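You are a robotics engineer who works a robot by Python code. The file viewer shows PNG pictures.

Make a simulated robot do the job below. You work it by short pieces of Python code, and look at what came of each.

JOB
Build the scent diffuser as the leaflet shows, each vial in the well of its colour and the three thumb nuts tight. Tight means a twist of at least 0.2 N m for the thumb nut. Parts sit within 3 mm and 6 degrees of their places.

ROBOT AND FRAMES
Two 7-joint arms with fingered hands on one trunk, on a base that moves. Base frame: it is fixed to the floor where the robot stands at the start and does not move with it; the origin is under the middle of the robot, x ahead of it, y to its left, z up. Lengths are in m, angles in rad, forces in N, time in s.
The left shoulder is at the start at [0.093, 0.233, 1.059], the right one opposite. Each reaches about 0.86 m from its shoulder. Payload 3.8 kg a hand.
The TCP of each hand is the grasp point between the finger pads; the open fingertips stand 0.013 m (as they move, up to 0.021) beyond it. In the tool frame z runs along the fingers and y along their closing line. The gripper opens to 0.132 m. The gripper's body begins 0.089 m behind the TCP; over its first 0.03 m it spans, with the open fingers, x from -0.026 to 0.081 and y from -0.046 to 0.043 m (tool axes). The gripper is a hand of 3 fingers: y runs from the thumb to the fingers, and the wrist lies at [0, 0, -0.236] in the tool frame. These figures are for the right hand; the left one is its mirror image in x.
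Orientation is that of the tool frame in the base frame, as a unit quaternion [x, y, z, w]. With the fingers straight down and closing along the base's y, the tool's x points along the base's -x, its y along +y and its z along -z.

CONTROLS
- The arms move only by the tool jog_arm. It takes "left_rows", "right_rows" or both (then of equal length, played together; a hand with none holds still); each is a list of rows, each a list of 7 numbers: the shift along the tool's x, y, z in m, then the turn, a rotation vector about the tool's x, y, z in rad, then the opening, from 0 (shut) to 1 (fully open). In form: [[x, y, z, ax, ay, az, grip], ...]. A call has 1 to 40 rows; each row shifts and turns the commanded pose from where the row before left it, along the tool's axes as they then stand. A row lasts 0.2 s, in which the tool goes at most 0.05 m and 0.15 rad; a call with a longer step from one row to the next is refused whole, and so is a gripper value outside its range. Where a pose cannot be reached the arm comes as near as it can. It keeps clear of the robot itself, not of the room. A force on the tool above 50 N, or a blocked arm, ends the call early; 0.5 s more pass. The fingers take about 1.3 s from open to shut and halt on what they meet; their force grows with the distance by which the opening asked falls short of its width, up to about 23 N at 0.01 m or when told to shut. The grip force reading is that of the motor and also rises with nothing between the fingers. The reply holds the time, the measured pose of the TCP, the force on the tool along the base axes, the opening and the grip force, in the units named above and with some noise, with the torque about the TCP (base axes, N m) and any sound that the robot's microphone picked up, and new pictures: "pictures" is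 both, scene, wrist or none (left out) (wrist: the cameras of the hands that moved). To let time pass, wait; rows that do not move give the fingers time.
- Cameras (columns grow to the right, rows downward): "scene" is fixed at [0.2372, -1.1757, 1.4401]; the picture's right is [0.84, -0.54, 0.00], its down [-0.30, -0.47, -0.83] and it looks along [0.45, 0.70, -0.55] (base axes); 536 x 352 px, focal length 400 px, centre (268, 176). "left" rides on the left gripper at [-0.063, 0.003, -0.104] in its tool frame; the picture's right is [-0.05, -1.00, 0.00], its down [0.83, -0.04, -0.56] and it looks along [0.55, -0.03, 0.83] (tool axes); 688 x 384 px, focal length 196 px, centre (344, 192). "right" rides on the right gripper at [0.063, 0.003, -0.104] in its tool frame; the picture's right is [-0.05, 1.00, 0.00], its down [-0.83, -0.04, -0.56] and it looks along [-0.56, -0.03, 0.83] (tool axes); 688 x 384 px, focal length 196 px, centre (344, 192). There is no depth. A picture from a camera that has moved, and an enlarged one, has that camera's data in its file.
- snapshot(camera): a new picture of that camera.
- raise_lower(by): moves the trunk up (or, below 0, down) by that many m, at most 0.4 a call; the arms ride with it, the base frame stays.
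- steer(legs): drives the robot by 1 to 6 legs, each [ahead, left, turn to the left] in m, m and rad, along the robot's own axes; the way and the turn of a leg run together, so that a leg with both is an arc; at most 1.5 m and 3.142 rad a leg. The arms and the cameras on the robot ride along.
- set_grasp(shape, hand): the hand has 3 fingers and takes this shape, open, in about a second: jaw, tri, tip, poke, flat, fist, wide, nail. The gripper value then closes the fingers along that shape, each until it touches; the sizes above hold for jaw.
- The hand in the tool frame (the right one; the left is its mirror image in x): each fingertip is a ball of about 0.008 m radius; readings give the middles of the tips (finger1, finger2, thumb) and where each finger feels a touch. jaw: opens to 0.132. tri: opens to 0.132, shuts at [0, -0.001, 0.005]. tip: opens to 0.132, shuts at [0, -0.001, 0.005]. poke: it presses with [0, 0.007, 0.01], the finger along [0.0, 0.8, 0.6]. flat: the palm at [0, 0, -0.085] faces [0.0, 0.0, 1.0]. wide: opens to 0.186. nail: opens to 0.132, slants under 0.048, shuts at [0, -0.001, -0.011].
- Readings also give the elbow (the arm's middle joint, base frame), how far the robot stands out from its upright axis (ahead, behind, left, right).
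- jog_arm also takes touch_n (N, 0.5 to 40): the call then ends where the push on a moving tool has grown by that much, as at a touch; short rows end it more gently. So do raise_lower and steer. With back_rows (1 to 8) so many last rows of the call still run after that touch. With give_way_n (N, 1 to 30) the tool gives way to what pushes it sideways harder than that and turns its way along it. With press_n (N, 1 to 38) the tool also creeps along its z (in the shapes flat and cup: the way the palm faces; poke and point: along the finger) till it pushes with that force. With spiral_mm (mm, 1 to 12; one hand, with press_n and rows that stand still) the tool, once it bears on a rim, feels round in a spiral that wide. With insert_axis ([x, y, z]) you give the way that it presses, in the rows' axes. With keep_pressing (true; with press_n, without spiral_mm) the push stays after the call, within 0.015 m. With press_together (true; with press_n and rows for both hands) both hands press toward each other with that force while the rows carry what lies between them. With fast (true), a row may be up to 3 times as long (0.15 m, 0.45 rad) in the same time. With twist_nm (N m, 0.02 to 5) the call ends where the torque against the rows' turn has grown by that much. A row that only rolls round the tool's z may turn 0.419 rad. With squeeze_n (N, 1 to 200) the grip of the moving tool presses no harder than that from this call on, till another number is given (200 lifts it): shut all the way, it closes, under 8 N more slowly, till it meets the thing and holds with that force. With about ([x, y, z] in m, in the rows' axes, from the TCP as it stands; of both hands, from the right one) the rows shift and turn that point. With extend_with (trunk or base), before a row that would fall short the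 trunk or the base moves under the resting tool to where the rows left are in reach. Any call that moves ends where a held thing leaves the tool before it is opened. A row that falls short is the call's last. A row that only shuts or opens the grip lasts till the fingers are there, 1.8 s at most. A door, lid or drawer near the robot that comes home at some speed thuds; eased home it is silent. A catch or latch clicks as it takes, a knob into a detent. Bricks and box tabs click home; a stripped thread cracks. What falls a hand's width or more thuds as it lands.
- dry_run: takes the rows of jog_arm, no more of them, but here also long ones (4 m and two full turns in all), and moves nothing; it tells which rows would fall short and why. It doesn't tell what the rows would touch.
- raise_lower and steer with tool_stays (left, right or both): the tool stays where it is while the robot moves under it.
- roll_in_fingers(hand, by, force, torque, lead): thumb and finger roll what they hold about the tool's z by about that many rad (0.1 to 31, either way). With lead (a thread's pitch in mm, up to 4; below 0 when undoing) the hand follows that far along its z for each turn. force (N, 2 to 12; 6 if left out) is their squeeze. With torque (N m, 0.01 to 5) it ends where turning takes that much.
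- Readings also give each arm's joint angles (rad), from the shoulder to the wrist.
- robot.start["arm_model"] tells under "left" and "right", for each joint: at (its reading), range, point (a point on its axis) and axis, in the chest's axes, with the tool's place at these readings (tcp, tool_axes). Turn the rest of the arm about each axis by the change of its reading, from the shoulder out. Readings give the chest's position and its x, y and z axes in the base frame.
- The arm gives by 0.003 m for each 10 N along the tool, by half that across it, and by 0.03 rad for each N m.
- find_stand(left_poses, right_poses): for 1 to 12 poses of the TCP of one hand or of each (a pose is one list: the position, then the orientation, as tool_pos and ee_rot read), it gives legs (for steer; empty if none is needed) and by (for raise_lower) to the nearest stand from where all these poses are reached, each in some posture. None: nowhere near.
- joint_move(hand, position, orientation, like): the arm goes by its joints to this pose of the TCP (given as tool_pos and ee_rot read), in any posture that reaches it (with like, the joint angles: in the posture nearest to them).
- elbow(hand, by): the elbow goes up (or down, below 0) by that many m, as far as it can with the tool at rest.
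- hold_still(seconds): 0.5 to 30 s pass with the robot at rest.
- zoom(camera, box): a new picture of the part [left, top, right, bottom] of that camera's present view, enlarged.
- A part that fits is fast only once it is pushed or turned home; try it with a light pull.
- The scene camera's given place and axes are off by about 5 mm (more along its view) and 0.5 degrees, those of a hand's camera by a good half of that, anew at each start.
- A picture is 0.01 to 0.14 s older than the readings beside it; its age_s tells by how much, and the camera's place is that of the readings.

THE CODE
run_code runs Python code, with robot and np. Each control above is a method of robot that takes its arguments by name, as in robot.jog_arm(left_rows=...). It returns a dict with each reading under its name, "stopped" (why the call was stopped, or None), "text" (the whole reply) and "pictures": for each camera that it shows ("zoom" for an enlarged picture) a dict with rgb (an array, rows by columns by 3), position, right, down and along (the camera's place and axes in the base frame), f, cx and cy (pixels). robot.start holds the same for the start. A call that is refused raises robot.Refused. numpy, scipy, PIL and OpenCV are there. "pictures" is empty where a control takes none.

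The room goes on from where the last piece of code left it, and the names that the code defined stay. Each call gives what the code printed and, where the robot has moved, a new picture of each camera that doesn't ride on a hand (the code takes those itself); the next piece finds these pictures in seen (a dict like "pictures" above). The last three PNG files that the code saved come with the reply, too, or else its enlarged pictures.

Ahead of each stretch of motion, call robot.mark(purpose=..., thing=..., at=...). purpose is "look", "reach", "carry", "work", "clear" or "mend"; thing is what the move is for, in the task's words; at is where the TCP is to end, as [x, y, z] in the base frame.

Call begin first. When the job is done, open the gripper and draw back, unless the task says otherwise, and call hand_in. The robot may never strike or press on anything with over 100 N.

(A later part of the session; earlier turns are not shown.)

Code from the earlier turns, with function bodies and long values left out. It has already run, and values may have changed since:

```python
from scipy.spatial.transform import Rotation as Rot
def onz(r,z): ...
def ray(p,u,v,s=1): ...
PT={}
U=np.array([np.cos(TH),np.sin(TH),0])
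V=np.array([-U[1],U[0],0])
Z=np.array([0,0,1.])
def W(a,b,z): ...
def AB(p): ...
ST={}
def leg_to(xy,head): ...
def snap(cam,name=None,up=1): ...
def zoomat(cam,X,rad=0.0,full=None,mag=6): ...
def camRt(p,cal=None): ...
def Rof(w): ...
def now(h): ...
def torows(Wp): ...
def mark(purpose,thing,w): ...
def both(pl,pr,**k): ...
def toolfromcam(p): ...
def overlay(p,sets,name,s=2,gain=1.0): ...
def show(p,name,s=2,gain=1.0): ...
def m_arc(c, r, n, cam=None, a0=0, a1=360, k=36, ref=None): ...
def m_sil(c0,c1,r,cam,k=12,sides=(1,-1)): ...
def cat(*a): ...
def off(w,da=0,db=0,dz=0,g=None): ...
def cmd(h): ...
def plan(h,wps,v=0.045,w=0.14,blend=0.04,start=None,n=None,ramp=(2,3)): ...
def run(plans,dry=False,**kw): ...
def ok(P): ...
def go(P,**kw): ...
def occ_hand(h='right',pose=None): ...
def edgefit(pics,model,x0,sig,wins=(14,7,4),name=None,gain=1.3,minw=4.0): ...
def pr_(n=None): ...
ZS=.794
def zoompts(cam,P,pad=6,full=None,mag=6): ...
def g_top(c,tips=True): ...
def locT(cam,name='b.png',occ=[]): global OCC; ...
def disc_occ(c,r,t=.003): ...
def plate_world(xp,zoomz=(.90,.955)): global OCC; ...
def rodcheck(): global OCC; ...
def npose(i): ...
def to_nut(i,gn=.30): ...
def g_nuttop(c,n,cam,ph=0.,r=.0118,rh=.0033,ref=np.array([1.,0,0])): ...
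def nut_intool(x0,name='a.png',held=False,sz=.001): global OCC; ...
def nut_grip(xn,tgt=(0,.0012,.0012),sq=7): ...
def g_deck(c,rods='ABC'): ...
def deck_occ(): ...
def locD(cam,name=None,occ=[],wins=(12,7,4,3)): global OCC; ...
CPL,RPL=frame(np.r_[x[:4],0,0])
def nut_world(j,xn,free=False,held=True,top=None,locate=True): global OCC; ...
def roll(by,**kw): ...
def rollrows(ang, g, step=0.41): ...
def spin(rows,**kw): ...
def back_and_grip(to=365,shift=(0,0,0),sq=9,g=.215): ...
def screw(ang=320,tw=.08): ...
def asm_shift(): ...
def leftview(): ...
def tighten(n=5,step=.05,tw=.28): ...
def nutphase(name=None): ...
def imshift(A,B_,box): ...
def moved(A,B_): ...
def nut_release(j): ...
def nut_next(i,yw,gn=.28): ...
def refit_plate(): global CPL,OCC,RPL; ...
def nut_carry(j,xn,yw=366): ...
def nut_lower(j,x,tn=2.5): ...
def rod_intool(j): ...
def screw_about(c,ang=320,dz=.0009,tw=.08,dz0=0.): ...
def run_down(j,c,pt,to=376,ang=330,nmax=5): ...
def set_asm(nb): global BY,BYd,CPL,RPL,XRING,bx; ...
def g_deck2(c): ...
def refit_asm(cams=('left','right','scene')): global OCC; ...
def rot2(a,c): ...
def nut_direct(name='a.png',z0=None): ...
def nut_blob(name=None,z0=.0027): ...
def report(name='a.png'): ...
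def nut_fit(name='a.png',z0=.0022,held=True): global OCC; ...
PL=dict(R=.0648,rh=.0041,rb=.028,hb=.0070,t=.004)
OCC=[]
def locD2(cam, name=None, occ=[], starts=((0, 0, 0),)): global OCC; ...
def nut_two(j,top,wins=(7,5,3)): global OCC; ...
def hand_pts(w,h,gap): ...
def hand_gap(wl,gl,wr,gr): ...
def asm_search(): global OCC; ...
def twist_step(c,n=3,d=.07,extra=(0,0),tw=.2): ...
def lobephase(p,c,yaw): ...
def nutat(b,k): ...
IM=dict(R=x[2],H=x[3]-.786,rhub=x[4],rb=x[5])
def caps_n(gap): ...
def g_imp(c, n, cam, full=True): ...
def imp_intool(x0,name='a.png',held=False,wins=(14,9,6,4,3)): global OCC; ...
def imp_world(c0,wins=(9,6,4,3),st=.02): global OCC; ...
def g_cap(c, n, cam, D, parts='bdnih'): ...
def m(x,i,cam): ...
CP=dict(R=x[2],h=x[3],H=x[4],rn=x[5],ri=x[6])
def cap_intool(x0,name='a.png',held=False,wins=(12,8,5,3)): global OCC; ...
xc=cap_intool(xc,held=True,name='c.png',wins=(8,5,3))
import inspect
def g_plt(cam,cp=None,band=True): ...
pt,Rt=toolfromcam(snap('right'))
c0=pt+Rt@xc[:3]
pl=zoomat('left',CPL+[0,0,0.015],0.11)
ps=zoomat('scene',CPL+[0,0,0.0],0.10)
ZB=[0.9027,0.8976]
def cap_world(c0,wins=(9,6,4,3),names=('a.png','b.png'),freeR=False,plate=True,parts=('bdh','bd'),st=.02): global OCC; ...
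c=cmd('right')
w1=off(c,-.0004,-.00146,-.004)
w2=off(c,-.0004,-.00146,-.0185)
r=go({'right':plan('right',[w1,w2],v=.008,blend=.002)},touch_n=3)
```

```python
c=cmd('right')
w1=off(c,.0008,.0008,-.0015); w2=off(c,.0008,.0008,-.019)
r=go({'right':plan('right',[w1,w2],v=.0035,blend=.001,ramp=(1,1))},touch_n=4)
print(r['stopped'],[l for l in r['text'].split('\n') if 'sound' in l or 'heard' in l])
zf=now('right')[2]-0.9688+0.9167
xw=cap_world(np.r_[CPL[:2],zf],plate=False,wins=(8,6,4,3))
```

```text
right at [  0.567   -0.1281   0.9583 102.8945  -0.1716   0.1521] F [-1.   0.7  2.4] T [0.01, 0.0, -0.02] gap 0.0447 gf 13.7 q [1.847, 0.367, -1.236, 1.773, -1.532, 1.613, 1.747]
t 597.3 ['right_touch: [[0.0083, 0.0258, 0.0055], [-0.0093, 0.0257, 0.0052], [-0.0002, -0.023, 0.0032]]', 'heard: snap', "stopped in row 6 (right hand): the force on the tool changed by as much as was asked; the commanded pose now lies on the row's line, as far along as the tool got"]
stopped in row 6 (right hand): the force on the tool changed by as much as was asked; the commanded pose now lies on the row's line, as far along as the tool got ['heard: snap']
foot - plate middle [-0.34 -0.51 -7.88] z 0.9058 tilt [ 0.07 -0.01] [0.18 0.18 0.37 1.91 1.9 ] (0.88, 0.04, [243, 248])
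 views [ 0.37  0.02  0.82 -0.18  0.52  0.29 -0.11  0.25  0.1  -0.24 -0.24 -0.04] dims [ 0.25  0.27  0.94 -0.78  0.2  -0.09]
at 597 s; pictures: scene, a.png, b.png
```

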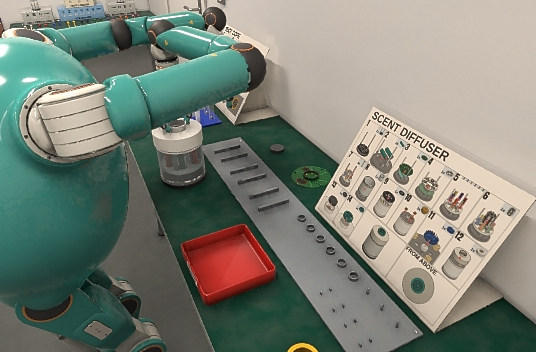

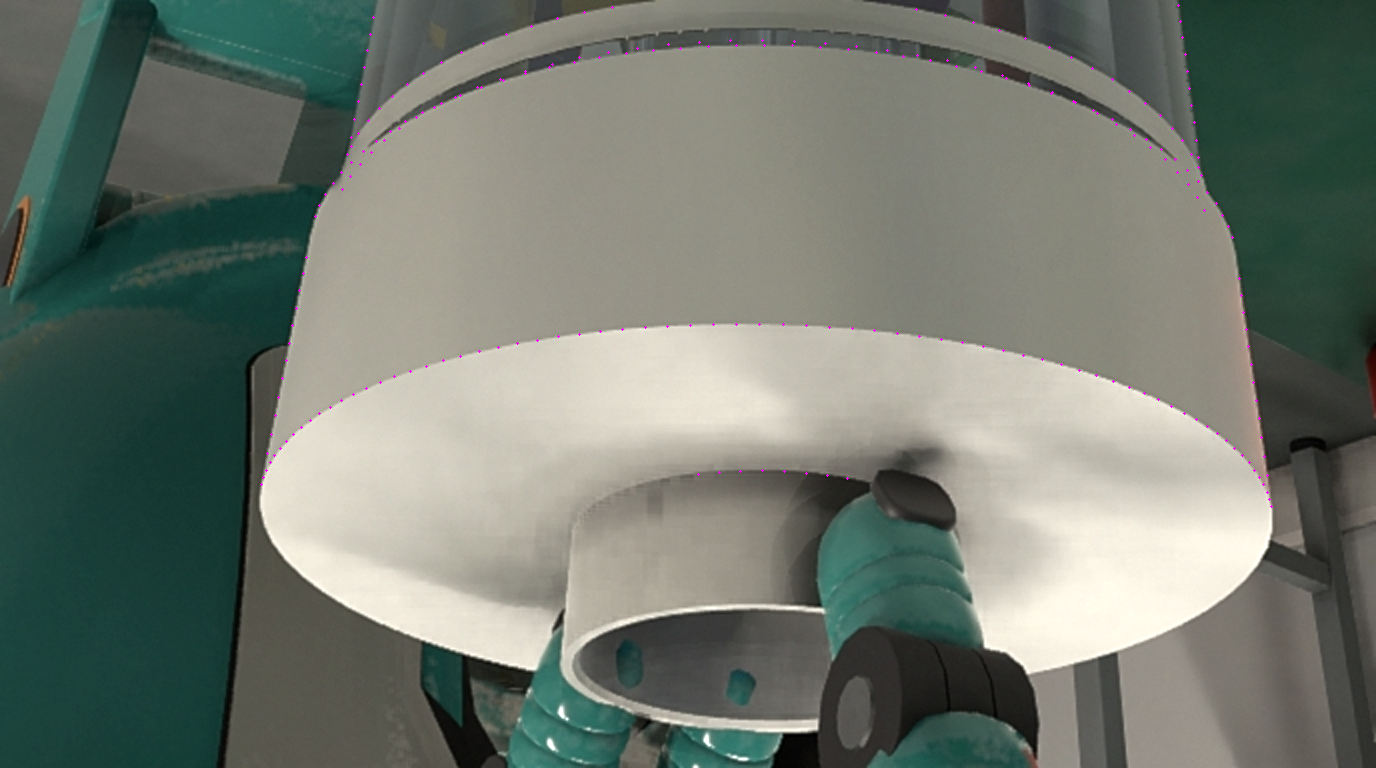

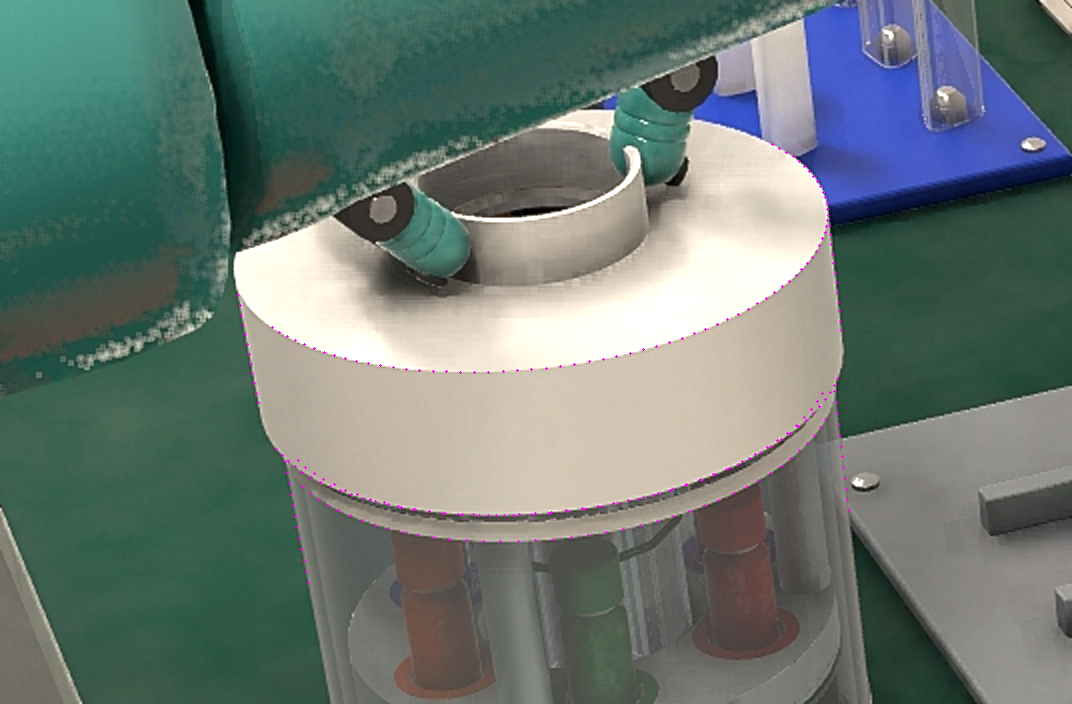

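```python
p=robot.zoom(camera='scene',box=[318,186,408,246])['pictures']['zoom']; p['cam']='scene'; show(p,'a.png',2)
p=robot.zoom(camera='scene',box=[352,220,488,310])['pictures']['zoom']; p['cam']='scene'; show(p,'b.png',2)
p=snap('left'); show(p,'c.png',2,1.3)
```

```text
at 597 s; pictures: a.png, b.png, c.png
```

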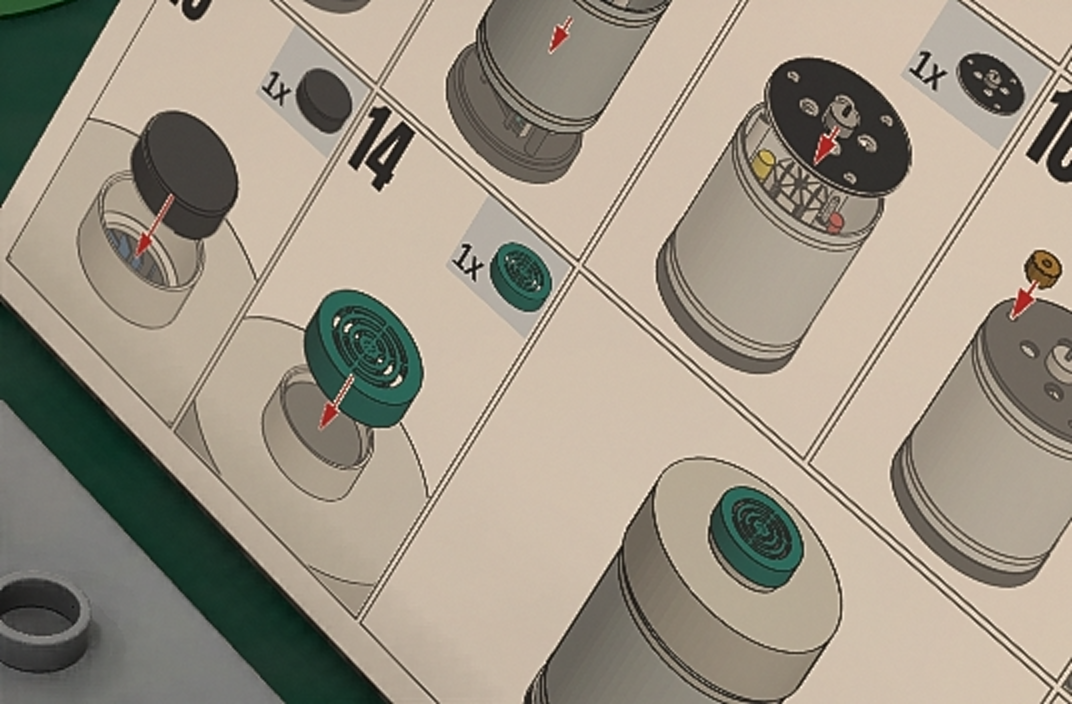

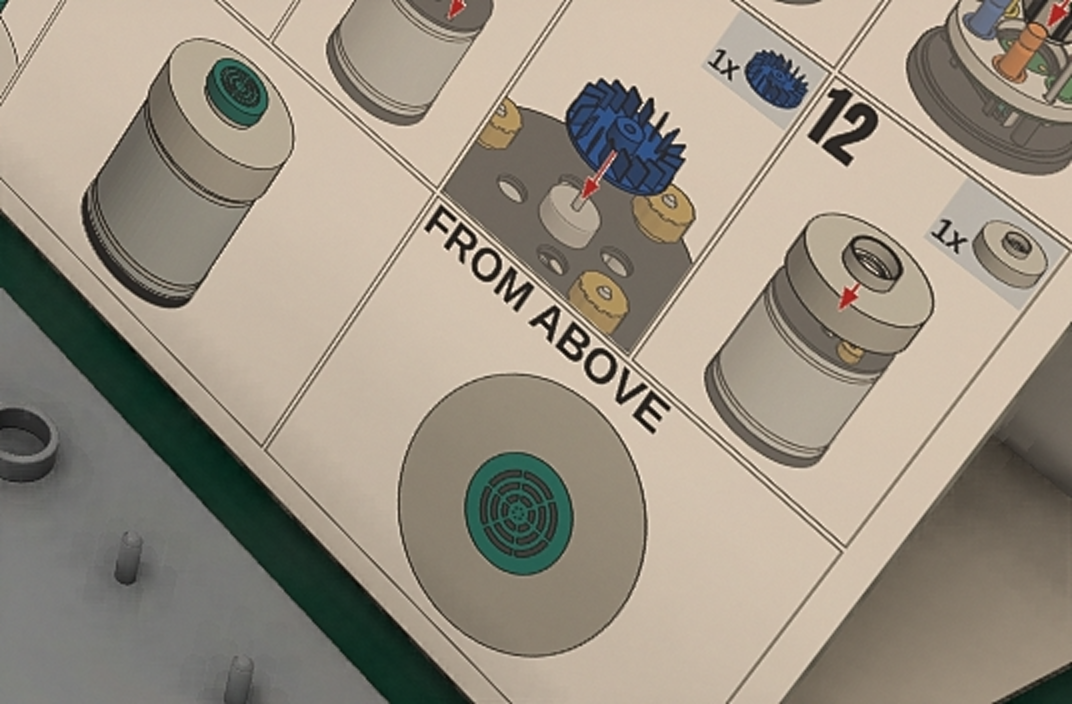

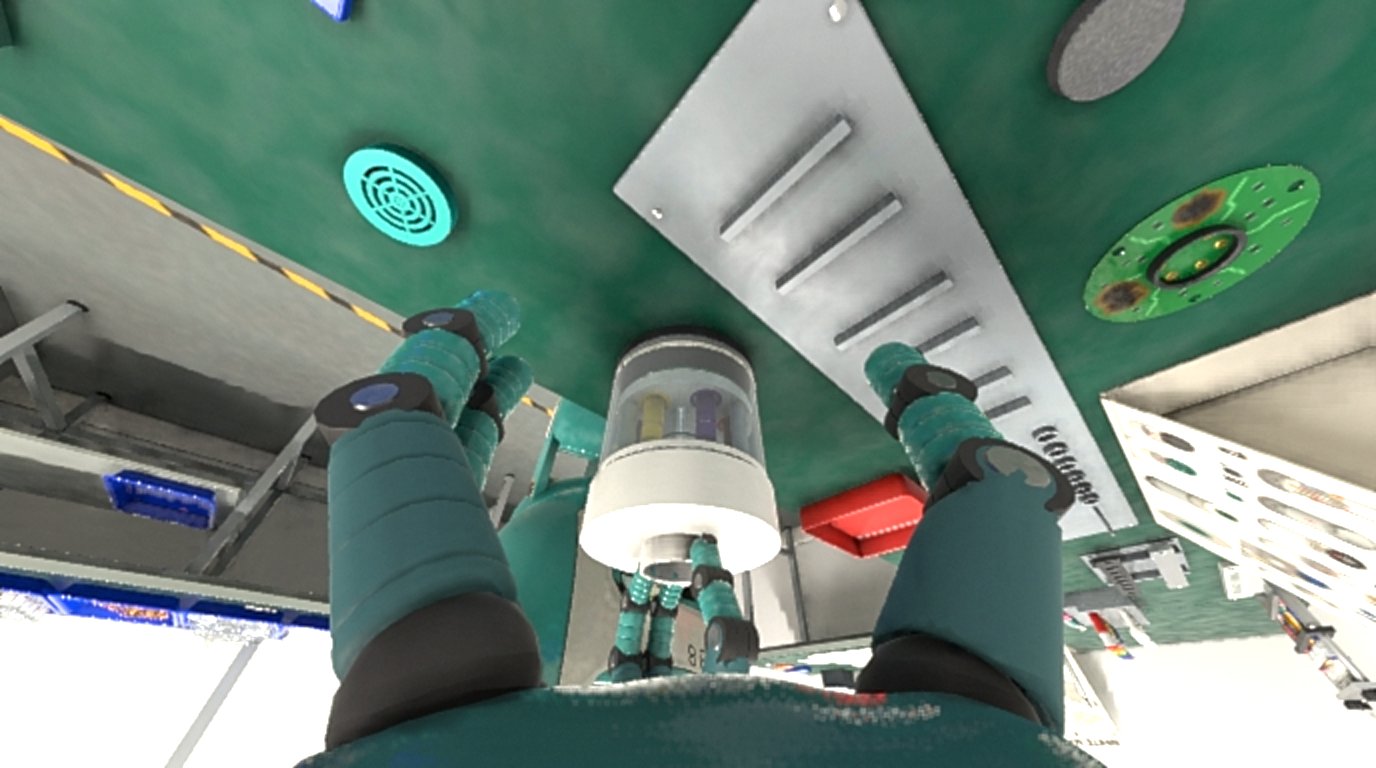

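```python
print(PT['pad'], PT.get('grille'))
Pp=W(0.89,-0.112,0.79)
pp=[zoomat(c,Pp,0.035) for c in('right','scene','left')]
for p,nm in zip(pp,'abc'): overlay(p,[m_arc(Pp,.0225,Z,camRt(p)[1])[0]],nm+'.png',gain=1.2)
```

```text
[ 0.8732 -0.2046  0.7907] None
at 597 s; pictures: a.png, b.png, c.png
```

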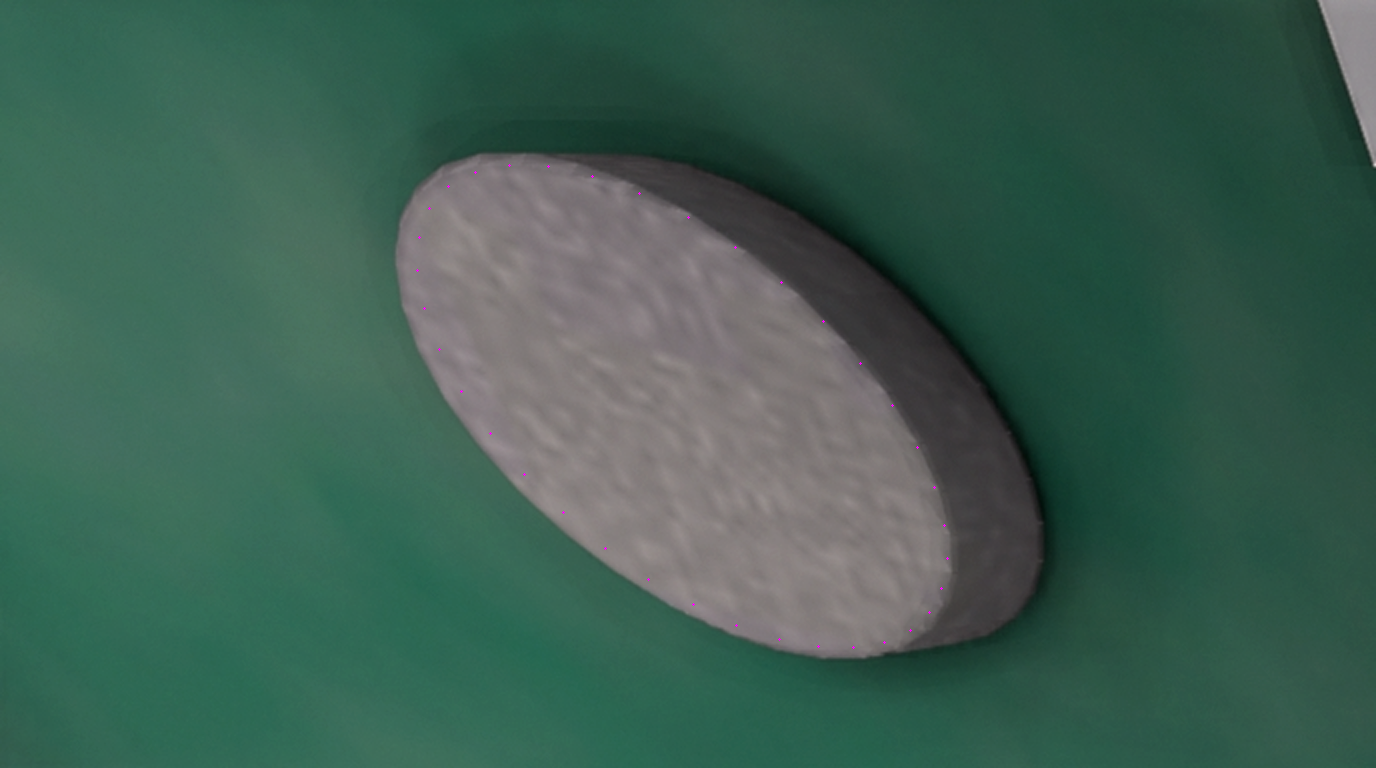

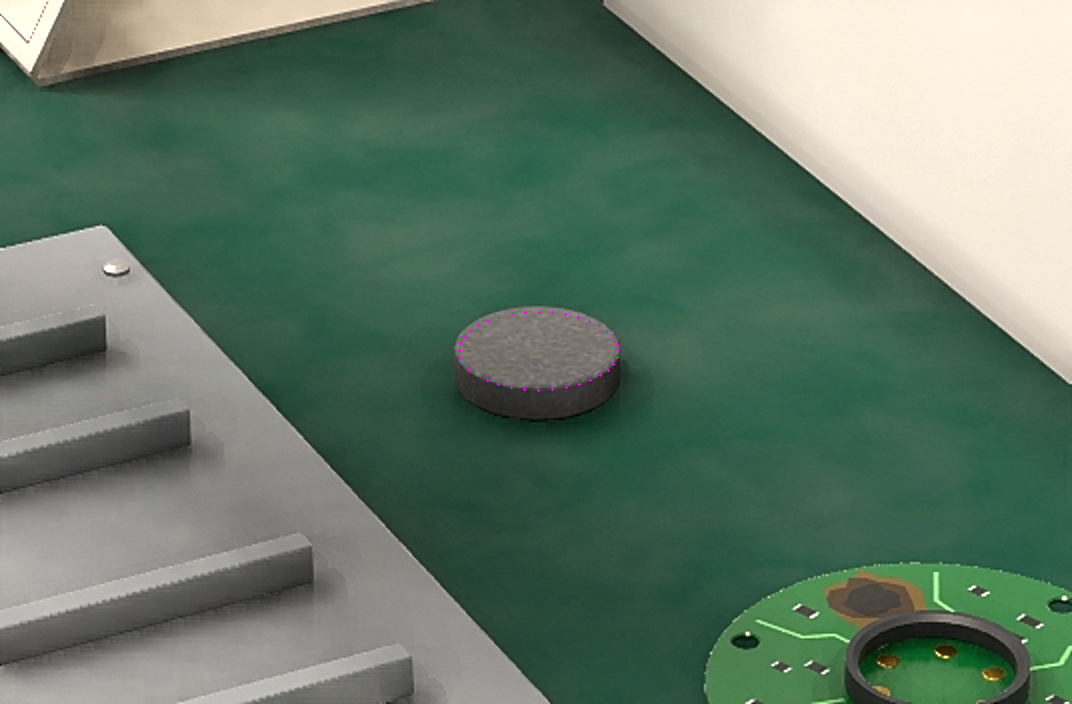

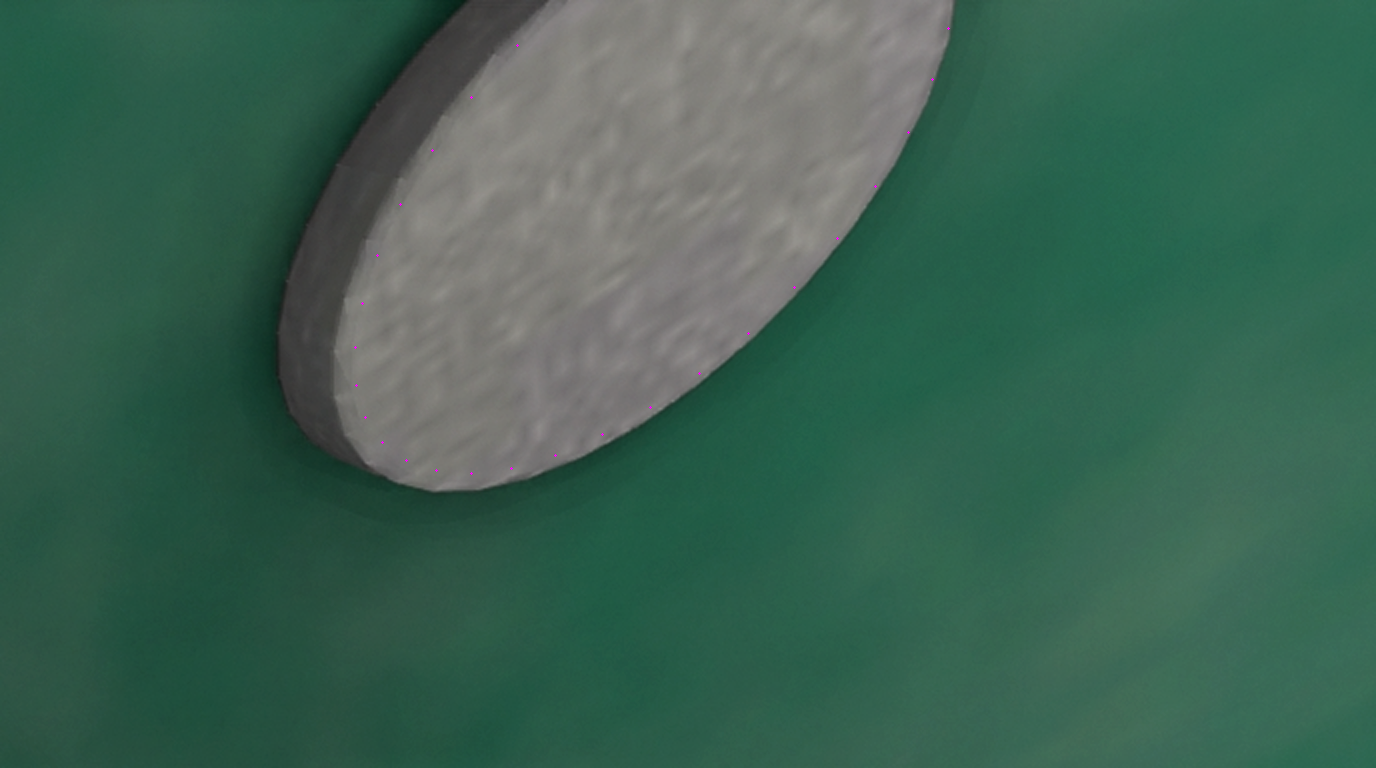

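```python
RT=[camRt(p) for p in pp]
def m(x,i,cam):
    c=x[:3]; P,N,T_=cat(m_arc(c,x[3],Z,cam,k=70),m_arc(c-Z*x[4],x[3],Z,cam,-65,65,k=30))
    R,t=RT[i]; y=x[5+6*i:11+6*i]
    return t+((P-t)@R-y[:3])@Rot.from_rotvec(y[3:]).as_matrix()@R.T,N,T_
x,sd,q=edgefit(pp,m,[*(Pp+[0,0,.001]),.0233,.009]+[0]*18,[.002]*3+[.001,.002]+([.0008]*3+[.0016]*3)*3,wins=(12,8,5,3),name=['a.png','b.png',None],minw=1.0)
print(AB(x[:3]),x[3:5],(sd[:5]*1000).round(2),q,(x[5:]*1000).round(1)); PADX=x[:5].copy()
Pg=W(0.585,0.09,0.794); pg=zoomat('left',Pg,0.04); overlay(pg,[m_arc(Pg,.0285,Z,camRt(pg)[1])[0]],'c.png',gain=1.1)
```

```text
[ 0.8893 -0.1119  0.7908] [0.0234 0.0096] [0.83 0.66 0.92 0.07 0.1 ] (0.93, 0.25, [100, 100, 70]) [ 0.   0.   0.2 -0.1  0.6  0.1 -0.   0.  -0.  -0.3 -0.1 -0.   0.3  0.1 -0.2  0.1  0.3  0.2]
at 597 s; pictures: a.png, b.png, c.png
```

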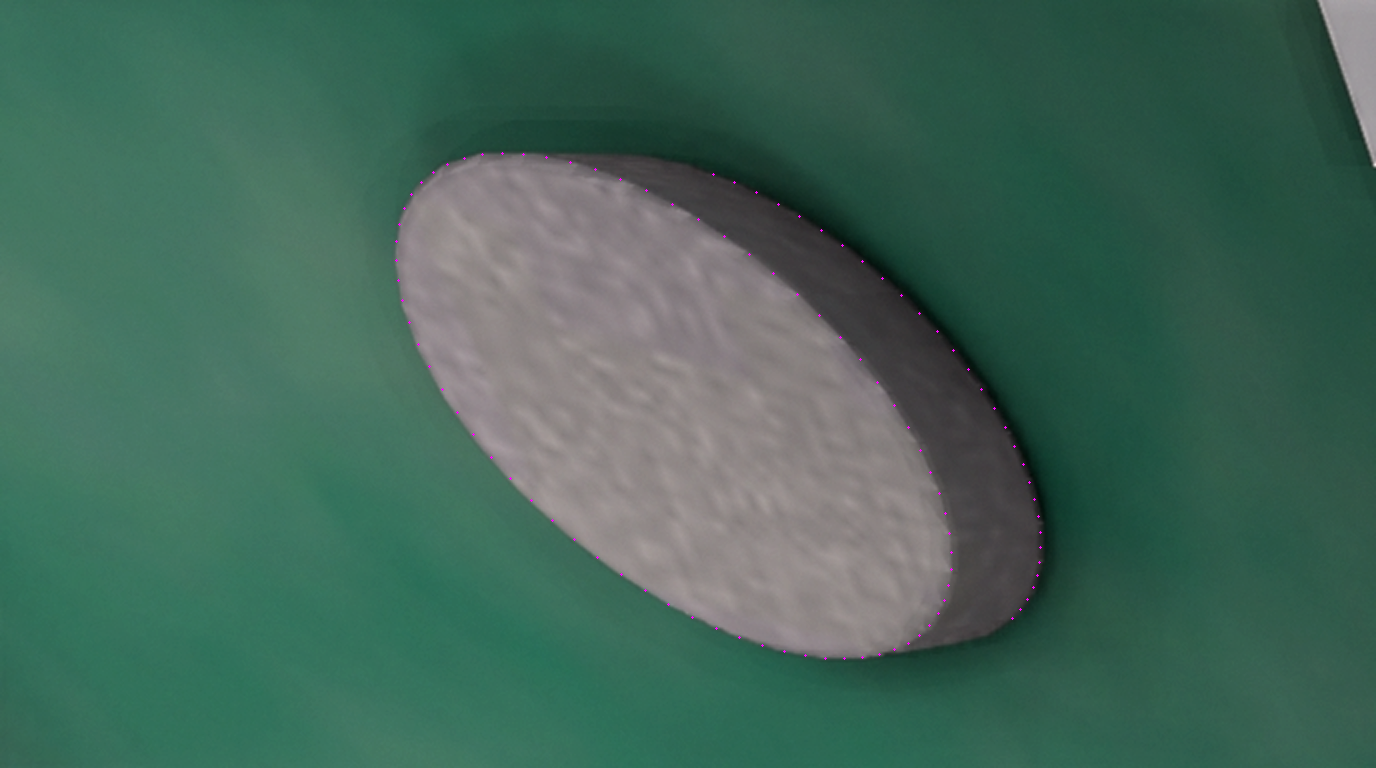

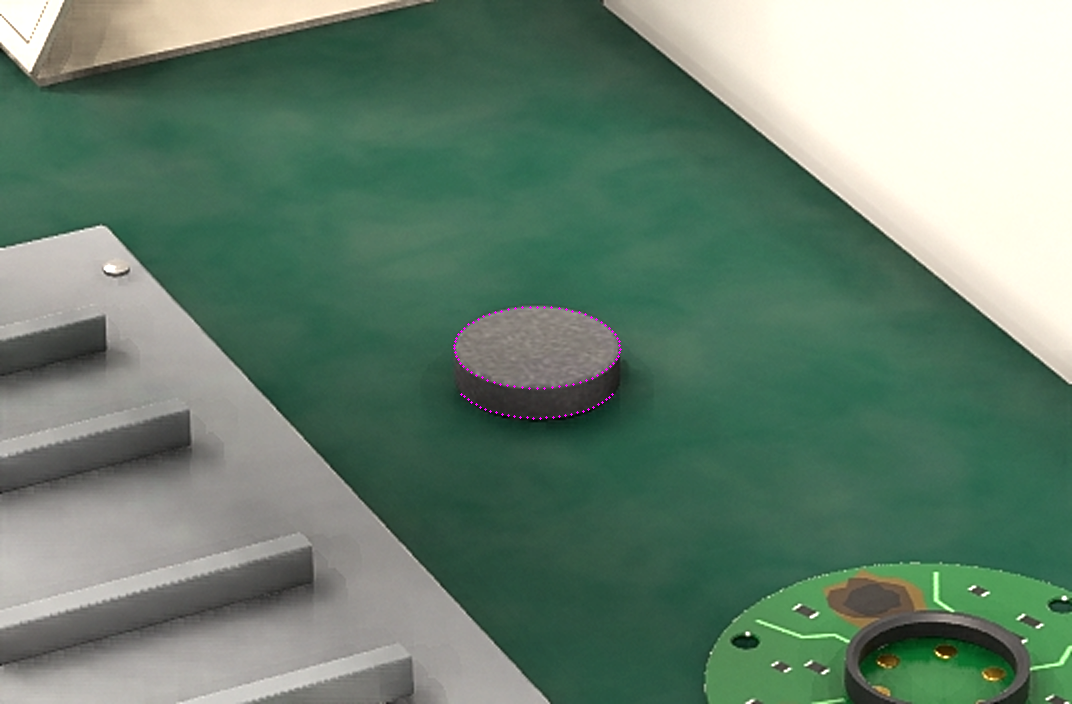

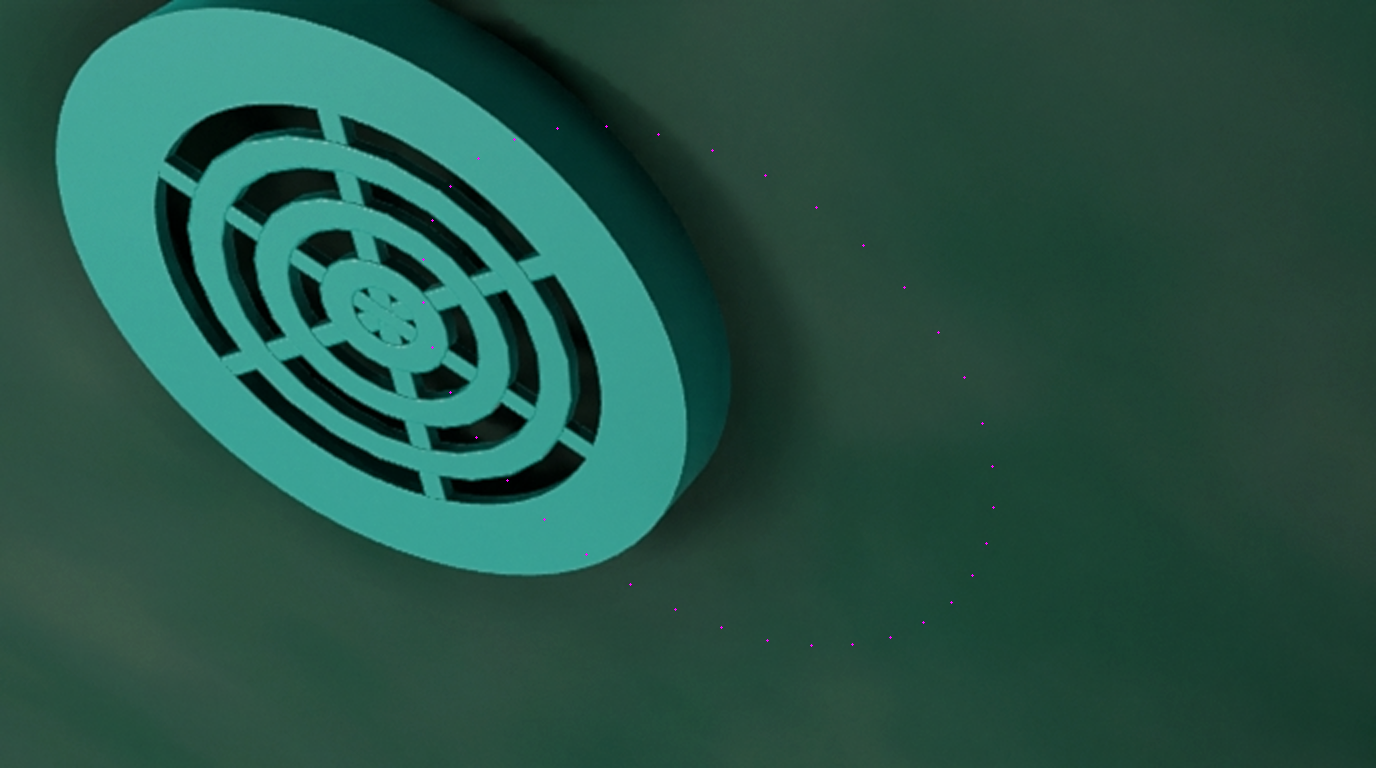

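```python
g0=onz(pg,385/2,316/2,0.794); print(AB(g0))
pg=zoomat('left',g0,0.04)
def m(x,i,cam):
    c=np.r_[x[:2],0.7815+x[3]]; return cat(m_arc(c,x[2],Z,cam,k=80),m_arc(c-Z*x[3],x[2],Z,cam,-65,65,k=30),m_arc(c,x[4],Z,cam,k=50))
x,sd,q=edgefit([pg],m,[*g0[:2],.029,.012,.020],[.003,.003,.002,.003,.002],wins=(14,9,5,3),name=['a.png'],minw=1.0)
GRX=np.r_[x[:2],0.7815+x[3],x[2],x[3]]; print(AB(GRX[:3]),x[2:],q)
def pose7(w): return [*map(float,W(*w[:3])),*map(float,Rot.from_matrix(Rof(w)).as_quat())]
pa=AB(PADX[:3]); ga=AB(GRX[:3]); na=AB(CPL)
for yaw in(-20,0,20,40):
    ws=[np.r_[pa[:2],.797,yaw,0,0],np.r_[na[:2],.975,yaw,0,0],np.r_[ga[:2],.797,yaw,0,0]]
    r=robot.find_stand(left_poses=[pose7(w) for w in ws]); print(yaw,r['text'][:300])
print({k:v for k,v in ST.items() if 'chest' in k or 'out' in k or 'base' in k or 'trunk' in k})
```

```text
Traceback (most recent call last):
  File "code259", line 1, in <module>
    g0=onz(pg,385/2,316/2,0.794); print(AB(g0))
TypeError: onz() takes 2 positional arguments but 4 were given
at 597 s; pictures: none, as the robot has not moved
```

```python
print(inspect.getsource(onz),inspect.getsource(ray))
g0=onz(ray(pg,385/2,316/2),0.794); print(AB(g0))
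pg=zoomat('left',g0,0.04)
def m(x,i,cam):
    c=np.r_[x[:2],0.7815+x[3]]; return cat(m_arc(c,x[2],Z,cam,k=80),m_arc(c-Z*x[3],x[2],Z,cam,-65,65,k=30),m_arc(c,x[4],Z,cam,k=50))
x,sd,q=edgefit([pg],m,[*g0[:2],.029,.012,.020],[.003,.003,.002,.003,.002],wins=(14,9,5,3),name=['a.png'],minw=1.0)
GRX=np.r_[x[:2],0.7815+x[3],x[2],x[3]]; print(AB(GRX[:3]),x[2:],q)
def pose7(w): return [*map(float,W(*w[:3])),*map(float,Rot.from_matrix(Rof(w)).as_quat())]
pa=AB(PADX[:3]); ga=AB(GRX[:3]); na=AB(CPL)
for yaw in(-20,0,20,40):
    ws=[np.r_[pa[:2],.797,yaw,0,0],np.r_[na[:2],.975,yaw,0,0],np.r_[ga[:2],.797,yaw,0,0]]
    r=robot.find_stand(left_poses=[pose7(w) for w in ws]); print(yaw,r['text'][:300])
print({k:v for k,v in ST.items() if not k.startswith(('left','right')) and k not in('text','pictures')})
```

```text
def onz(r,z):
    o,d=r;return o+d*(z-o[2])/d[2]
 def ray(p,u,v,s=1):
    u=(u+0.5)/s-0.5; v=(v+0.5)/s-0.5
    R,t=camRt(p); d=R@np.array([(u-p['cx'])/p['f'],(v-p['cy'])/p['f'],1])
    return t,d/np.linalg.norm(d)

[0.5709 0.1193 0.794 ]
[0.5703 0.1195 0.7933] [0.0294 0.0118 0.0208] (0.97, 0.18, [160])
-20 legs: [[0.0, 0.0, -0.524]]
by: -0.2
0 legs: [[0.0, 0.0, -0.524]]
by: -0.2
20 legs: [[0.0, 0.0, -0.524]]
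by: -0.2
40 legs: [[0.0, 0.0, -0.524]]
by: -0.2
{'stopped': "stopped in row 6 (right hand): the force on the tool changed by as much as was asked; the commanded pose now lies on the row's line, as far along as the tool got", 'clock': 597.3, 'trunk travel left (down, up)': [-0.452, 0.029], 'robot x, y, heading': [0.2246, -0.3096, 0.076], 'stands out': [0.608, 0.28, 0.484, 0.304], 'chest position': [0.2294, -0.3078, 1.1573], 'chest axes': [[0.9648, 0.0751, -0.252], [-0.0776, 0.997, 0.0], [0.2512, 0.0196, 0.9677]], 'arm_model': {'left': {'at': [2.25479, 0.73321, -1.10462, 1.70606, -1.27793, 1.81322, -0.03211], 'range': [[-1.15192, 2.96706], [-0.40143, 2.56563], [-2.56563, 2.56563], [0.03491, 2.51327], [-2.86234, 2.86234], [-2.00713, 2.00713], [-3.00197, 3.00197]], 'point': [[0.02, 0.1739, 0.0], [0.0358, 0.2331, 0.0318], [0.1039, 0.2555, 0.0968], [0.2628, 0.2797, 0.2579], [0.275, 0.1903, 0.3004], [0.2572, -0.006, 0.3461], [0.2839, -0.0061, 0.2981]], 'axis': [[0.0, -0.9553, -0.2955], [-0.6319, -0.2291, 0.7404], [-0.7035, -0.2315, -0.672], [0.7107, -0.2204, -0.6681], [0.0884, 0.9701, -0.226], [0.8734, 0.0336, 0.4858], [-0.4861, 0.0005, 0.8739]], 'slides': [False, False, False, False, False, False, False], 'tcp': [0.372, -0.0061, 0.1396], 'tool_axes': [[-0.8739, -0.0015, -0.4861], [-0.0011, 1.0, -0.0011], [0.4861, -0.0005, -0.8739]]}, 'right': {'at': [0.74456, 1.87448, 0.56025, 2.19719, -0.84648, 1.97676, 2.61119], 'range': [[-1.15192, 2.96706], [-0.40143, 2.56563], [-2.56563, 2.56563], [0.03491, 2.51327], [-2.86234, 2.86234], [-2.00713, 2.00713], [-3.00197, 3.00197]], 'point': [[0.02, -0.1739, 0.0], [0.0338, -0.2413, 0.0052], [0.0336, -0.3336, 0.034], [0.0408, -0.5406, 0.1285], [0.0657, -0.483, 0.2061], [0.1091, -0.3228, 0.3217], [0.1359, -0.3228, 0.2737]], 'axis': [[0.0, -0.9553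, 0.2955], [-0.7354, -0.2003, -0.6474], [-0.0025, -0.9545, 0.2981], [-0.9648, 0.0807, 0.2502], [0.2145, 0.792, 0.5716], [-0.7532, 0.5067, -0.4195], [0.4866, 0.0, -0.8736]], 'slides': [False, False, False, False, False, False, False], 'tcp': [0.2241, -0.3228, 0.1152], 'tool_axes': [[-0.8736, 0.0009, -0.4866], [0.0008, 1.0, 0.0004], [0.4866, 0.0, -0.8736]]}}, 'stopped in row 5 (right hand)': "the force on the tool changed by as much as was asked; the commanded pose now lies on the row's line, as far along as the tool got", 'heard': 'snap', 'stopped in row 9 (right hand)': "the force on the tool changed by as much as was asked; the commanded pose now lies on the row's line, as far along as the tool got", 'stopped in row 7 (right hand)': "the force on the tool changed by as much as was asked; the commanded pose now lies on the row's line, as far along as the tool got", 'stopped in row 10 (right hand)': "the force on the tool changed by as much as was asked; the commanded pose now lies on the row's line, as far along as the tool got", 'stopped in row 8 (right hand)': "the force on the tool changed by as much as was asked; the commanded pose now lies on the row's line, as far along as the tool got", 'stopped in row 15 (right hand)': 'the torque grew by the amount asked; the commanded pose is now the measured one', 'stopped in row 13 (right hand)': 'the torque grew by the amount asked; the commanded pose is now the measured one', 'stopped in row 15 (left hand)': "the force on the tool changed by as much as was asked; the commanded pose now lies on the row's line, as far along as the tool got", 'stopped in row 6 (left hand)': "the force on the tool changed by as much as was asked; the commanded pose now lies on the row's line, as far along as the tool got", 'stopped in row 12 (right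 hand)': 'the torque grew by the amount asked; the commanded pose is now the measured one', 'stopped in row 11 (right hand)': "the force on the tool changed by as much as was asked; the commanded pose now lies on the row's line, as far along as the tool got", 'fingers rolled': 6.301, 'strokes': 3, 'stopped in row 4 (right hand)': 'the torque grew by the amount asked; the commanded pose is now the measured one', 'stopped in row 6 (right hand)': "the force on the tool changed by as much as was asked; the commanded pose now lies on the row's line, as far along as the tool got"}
at 597 s; pictures: scene, a.png
```

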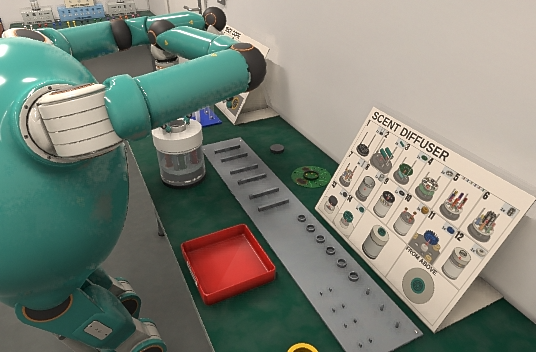

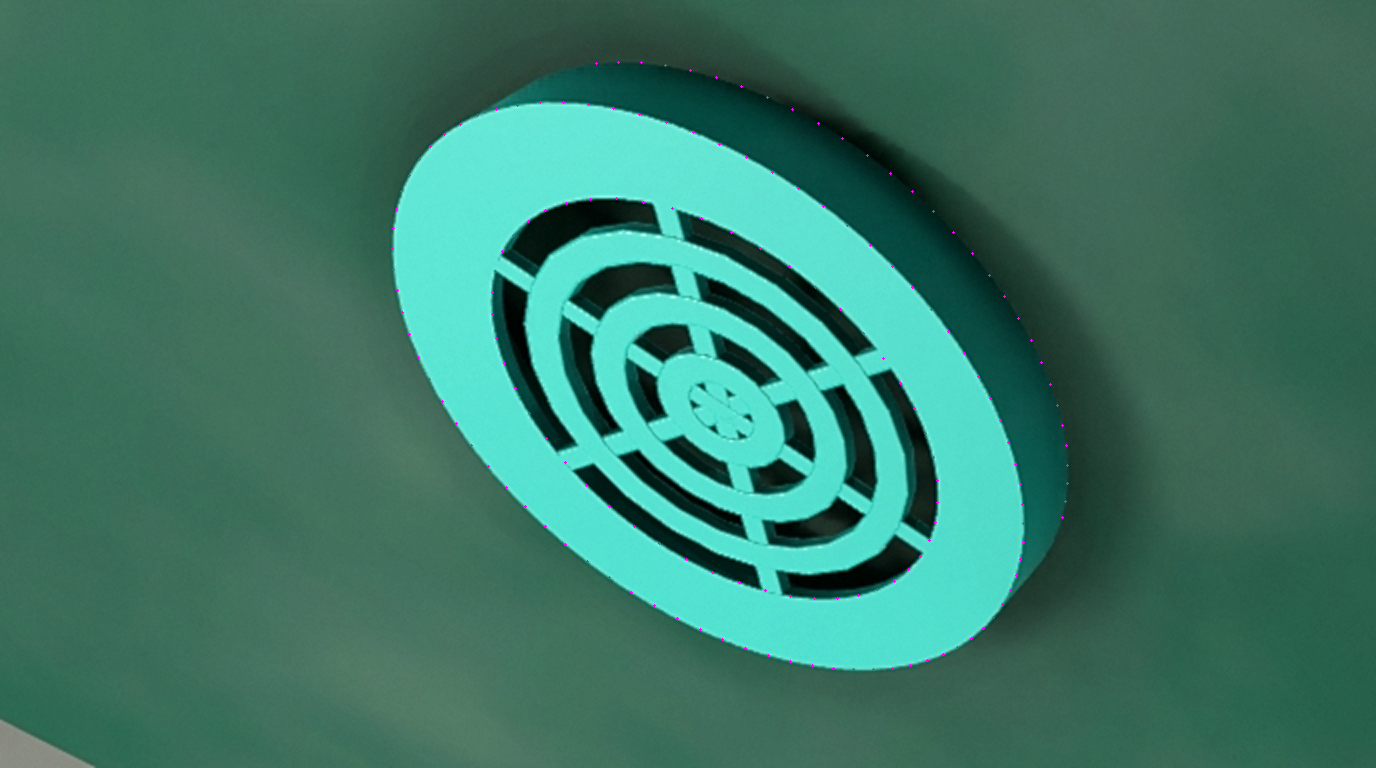

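```python
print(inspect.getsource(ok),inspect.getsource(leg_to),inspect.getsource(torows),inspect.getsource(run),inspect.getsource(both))
print(ST['robot x, y, heading'],AB(np.r_[ST['robot x, y, heading'][:2],0]))
```

```text
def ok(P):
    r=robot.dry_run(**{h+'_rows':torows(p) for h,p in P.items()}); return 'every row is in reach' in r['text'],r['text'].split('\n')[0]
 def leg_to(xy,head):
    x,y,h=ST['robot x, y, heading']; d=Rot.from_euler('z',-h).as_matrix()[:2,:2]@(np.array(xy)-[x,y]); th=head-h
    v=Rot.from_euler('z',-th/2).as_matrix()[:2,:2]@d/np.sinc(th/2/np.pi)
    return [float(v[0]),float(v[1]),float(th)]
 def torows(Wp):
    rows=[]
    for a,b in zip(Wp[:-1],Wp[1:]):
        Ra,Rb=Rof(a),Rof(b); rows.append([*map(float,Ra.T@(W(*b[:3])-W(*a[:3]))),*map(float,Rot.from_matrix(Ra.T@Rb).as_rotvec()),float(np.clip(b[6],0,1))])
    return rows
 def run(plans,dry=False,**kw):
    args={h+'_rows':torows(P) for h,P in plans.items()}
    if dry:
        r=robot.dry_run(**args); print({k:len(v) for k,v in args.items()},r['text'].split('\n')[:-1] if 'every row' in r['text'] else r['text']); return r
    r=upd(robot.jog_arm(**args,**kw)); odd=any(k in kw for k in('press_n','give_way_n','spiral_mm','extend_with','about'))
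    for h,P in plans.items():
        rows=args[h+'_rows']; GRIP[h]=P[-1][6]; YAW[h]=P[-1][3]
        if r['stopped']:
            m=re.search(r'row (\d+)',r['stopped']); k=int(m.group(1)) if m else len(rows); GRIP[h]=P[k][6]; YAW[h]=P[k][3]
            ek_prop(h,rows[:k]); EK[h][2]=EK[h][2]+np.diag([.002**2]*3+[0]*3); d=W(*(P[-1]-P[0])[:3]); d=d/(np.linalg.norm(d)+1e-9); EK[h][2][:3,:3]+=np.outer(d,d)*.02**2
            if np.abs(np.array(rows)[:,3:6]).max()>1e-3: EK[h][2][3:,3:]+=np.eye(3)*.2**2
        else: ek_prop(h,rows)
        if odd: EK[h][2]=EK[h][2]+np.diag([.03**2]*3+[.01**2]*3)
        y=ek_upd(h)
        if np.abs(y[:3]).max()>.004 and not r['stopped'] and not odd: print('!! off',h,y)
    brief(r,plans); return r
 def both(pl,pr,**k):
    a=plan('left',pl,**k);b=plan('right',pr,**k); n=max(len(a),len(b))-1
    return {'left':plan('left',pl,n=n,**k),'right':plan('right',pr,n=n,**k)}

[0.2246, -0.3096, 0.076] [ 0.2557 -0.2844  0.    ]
at 597 s; pictures: none, as the robot has not moved
```

```python
B0=np.array([0.2557,-0.2844])
def emu(w,da,db,dth):
    w=np.array(w,float).copy(); t=np.radians(-dth); d=w[:2]-B0-[da,db]
    w[:2]=B0+[np.cos(t)*d[0]-np.sin(t)*d[1],np.sin(t)*d[0]+np.cos(t)*d[1]]; w[3]-=dth; return w
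def test(da,db,dth,y1,y2,y3,y4,h='left'):
    ws=[np.r_[pa[:2],.85,y1,0,0],np.r_[pa[:2],.793,y1,0,0],np.r_[pa[:2],.85,y1,0,0],np.r_[.70,-.12,.995,(y1+y2)/2,0,0],np.r_[na[:2],.995,y2,0,0],np.r_[na[:2],.955,y2,0,0],np.r_[na[:2],.995,y2,0,0],
        np.r_[.57,0.02,.99,(y2+y3)/2,0,0],np.r_[ga[:2],.86,y3,0,0],np.r_[ga[:2],.793,y3,0,0],np.r_[ga[:2],.86,y3,0,0],np.r_[.57,0.02,.99,(y4+y3)/2,0,0],np.r_[na[:2],.99,y4,0,0],np.r_[na[:2],.955,y4,0,0]]
    P=np.array([np.r_[cmd(h)[:6],.5]]+[np.r_[emu(w,da,db,dth),.5] for w in ws])
    return ok({h:P})[1]
for cand in[(0,0,0),(0,0,-10),(0,0,-13),(0,0,-16),(0,0,-20),(0.01,0.04,-12)]:
    for y in(0,25):
        print(cand,y,test(*cand,y,y,y,y)[:330])
```

```text
(0, 0, 0) 0 left hand would fall short: row 1, 2, 3, 5, 6, 7, 8, 9, 10, 11, 13, 14 (row 1: the arm would meet the other arm; short by 0.027 m and 0.087 rad; the last pose is in reach with the trunk moved by -0.1 m; with extend_with the robot looks for a place from which the rows are in reach)
(0, 0, 0) 25 left hand would fall short: row 1, 2, 3, 5, 6, 7, 8, 9, 13, 14 (row 1: the arm would meet the other arm; short by 0.027 m and 0.035 rad; the last pose is in reach with the trunk moved by -0.2 m; with extend_with the robot looks for a place from which the rows are in reach)
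(0, 0, -10) 0 left hand would fall short: row 5, 6, 7, 8, 13, 14 (row 5: the arm would meet the other arm; short by 0.072 m and 0.0 rad; the last pose is in reach with the trunk moved by -0.1 m; with extend_with the robot looks for a place from which the rows are in reach)
(0, 0, -10) 25 left hand would fall short: row 5, 6, 7, 8, 13, 14 (row 5: the arm would meet the other arm; short by 0.072 m and 0.0 rad; the last pose is in reach with the trunk moved by -0.2 m; with extend_with the robot looks for a place from which the rows are in reach)
(0, 0, -13) 0 every row is in reach
(0, 0, -13) 25 every row is in reach
(0, 0, -16) 0 every row is in reach
(0, 0, -16) 25 every row is in reach
(0, 0, -20) 0 left hand would fall short: row 6, 8, 9, 10 (row 6: joint 4, 6 at its end (1 is at the shoulder); short by 0.041 m and 0.0 rad; another posture of the arm reaches the last pose; with extend_with the robot looks for a place from which the rows are in reach)
(0, 0, -20) 25 left hand would fall short: row 6, 8, 9, 10 (row 6: joint 4, 6 at its end (1 is at the shoulder); short by 0.041 m and 0.0 rad; another posture of the arm reaches the last pose; with extend_with the robot looks for a place from which the rows are in reach)
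(0.01, 0.04, -12) 0 left hand would fall short: row 5, 6, 7, 8, 9, 13, 14 (row 5: the arm would meet the other arm; short by 0.107 m and 0.0 rad; the last pose is in reach with the trunk moved by -0.1 m; with extend_with the robot looks for a place from which the rows are in reach)
(0.01, 0.04, -12) 25 left hand would fall short: row 5, 6, 7, 8, 9, 13, 14 (row 5: the arm would meet the other arm; short by 0.107 m and 0.0 rad; the last pose is in reach with the trunk moved by -0.1 m; with extend_with the robot looks for a place from which the rows are in reach)
at 597 s; pictures: scene
```

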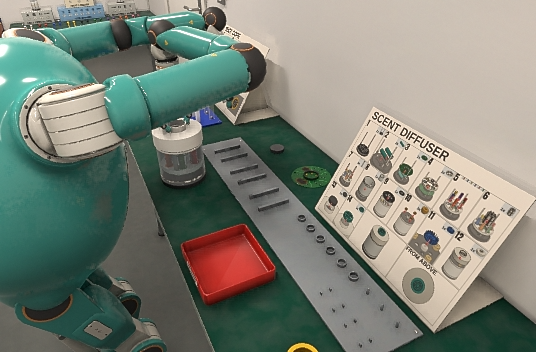

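```python
c=cmd('right'); z0=now('right')[2]
mark('work','cap',off(c,0,0,-.001))
r=go({'right':plan('right',[off(c,0,0,-.005)],v=.002,ramp=(1,1))},touch_n=9)
z1=now('right')[2]; print('sank',z0-z1)
c=cmd('right'); up=off(c,0,0,.040,g=.55)
mark('clear','cap',up)
P=np.array([np.r_[c[:6],0],off(c,0,0,.0015,g=.36),off(c,0,0,.002,g=.43),off(c,0,0,.004,g=.47),off(c,0,0,.016,g=.5),off(c,0,0,.031,g=.53),up])
r=go({'right':P},squeeze_n=200)
xw=cap_world(np.r_[CPL[:2],0.9058],plate=False,wins=(6,4,3))
```

```text
right at [  0.5671  -0.128    0.9582 102.8946  -0.0955   0.2379] F [-0.2 -0.4  2.9] T [0.0, 0.01, -0.05] gap 0.045 gf 13.9 q [1.848, 0.365, -1.236, 1.772, -1.532, 1.613, 1.747]
t 598.8 ['right_touch: [[0.0091, 0.0258, 0.0054], [-0.0084, 0.0261, 0.0047], [-0.0001, -0.0244, 0.0043]]', "stopped in row 4 (right hand): the force on the tool changed by as much as was asked; the commanded pose now lies on the row's line, as far along as the tool got"]
sank 9.999999999998899e-05
right at [  0.5673  -0.1268   0.9976 102.8945  -0.1716   0.1521] F [ 0.3 -0.1  0.5] T [0.02, 0.0, 0.01] gap 0.072 gf 0.1 q [1.906, 0.379, -1.18, 1.754, -1.463, 1.662, 1.742]
t 600.9 []
foot - plate middle [-0.32 -0.47 -7.89] z 0.9058 tilt [ 0.04 -0.04] [0.18 0.18 0.37 1.89 1.91] (0.87, 0.22, [249, 248])
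 views [ 0.38  0.14  0.71 -0.4   0.59  0.37 -0.12  0.27  0.16 -0.24 -0.25 -0.03] dims [ 0.23  0.26  0.9  -0.78  0.19 -0.08]
at 601 s; pictures: scene, a.png, b.png
```

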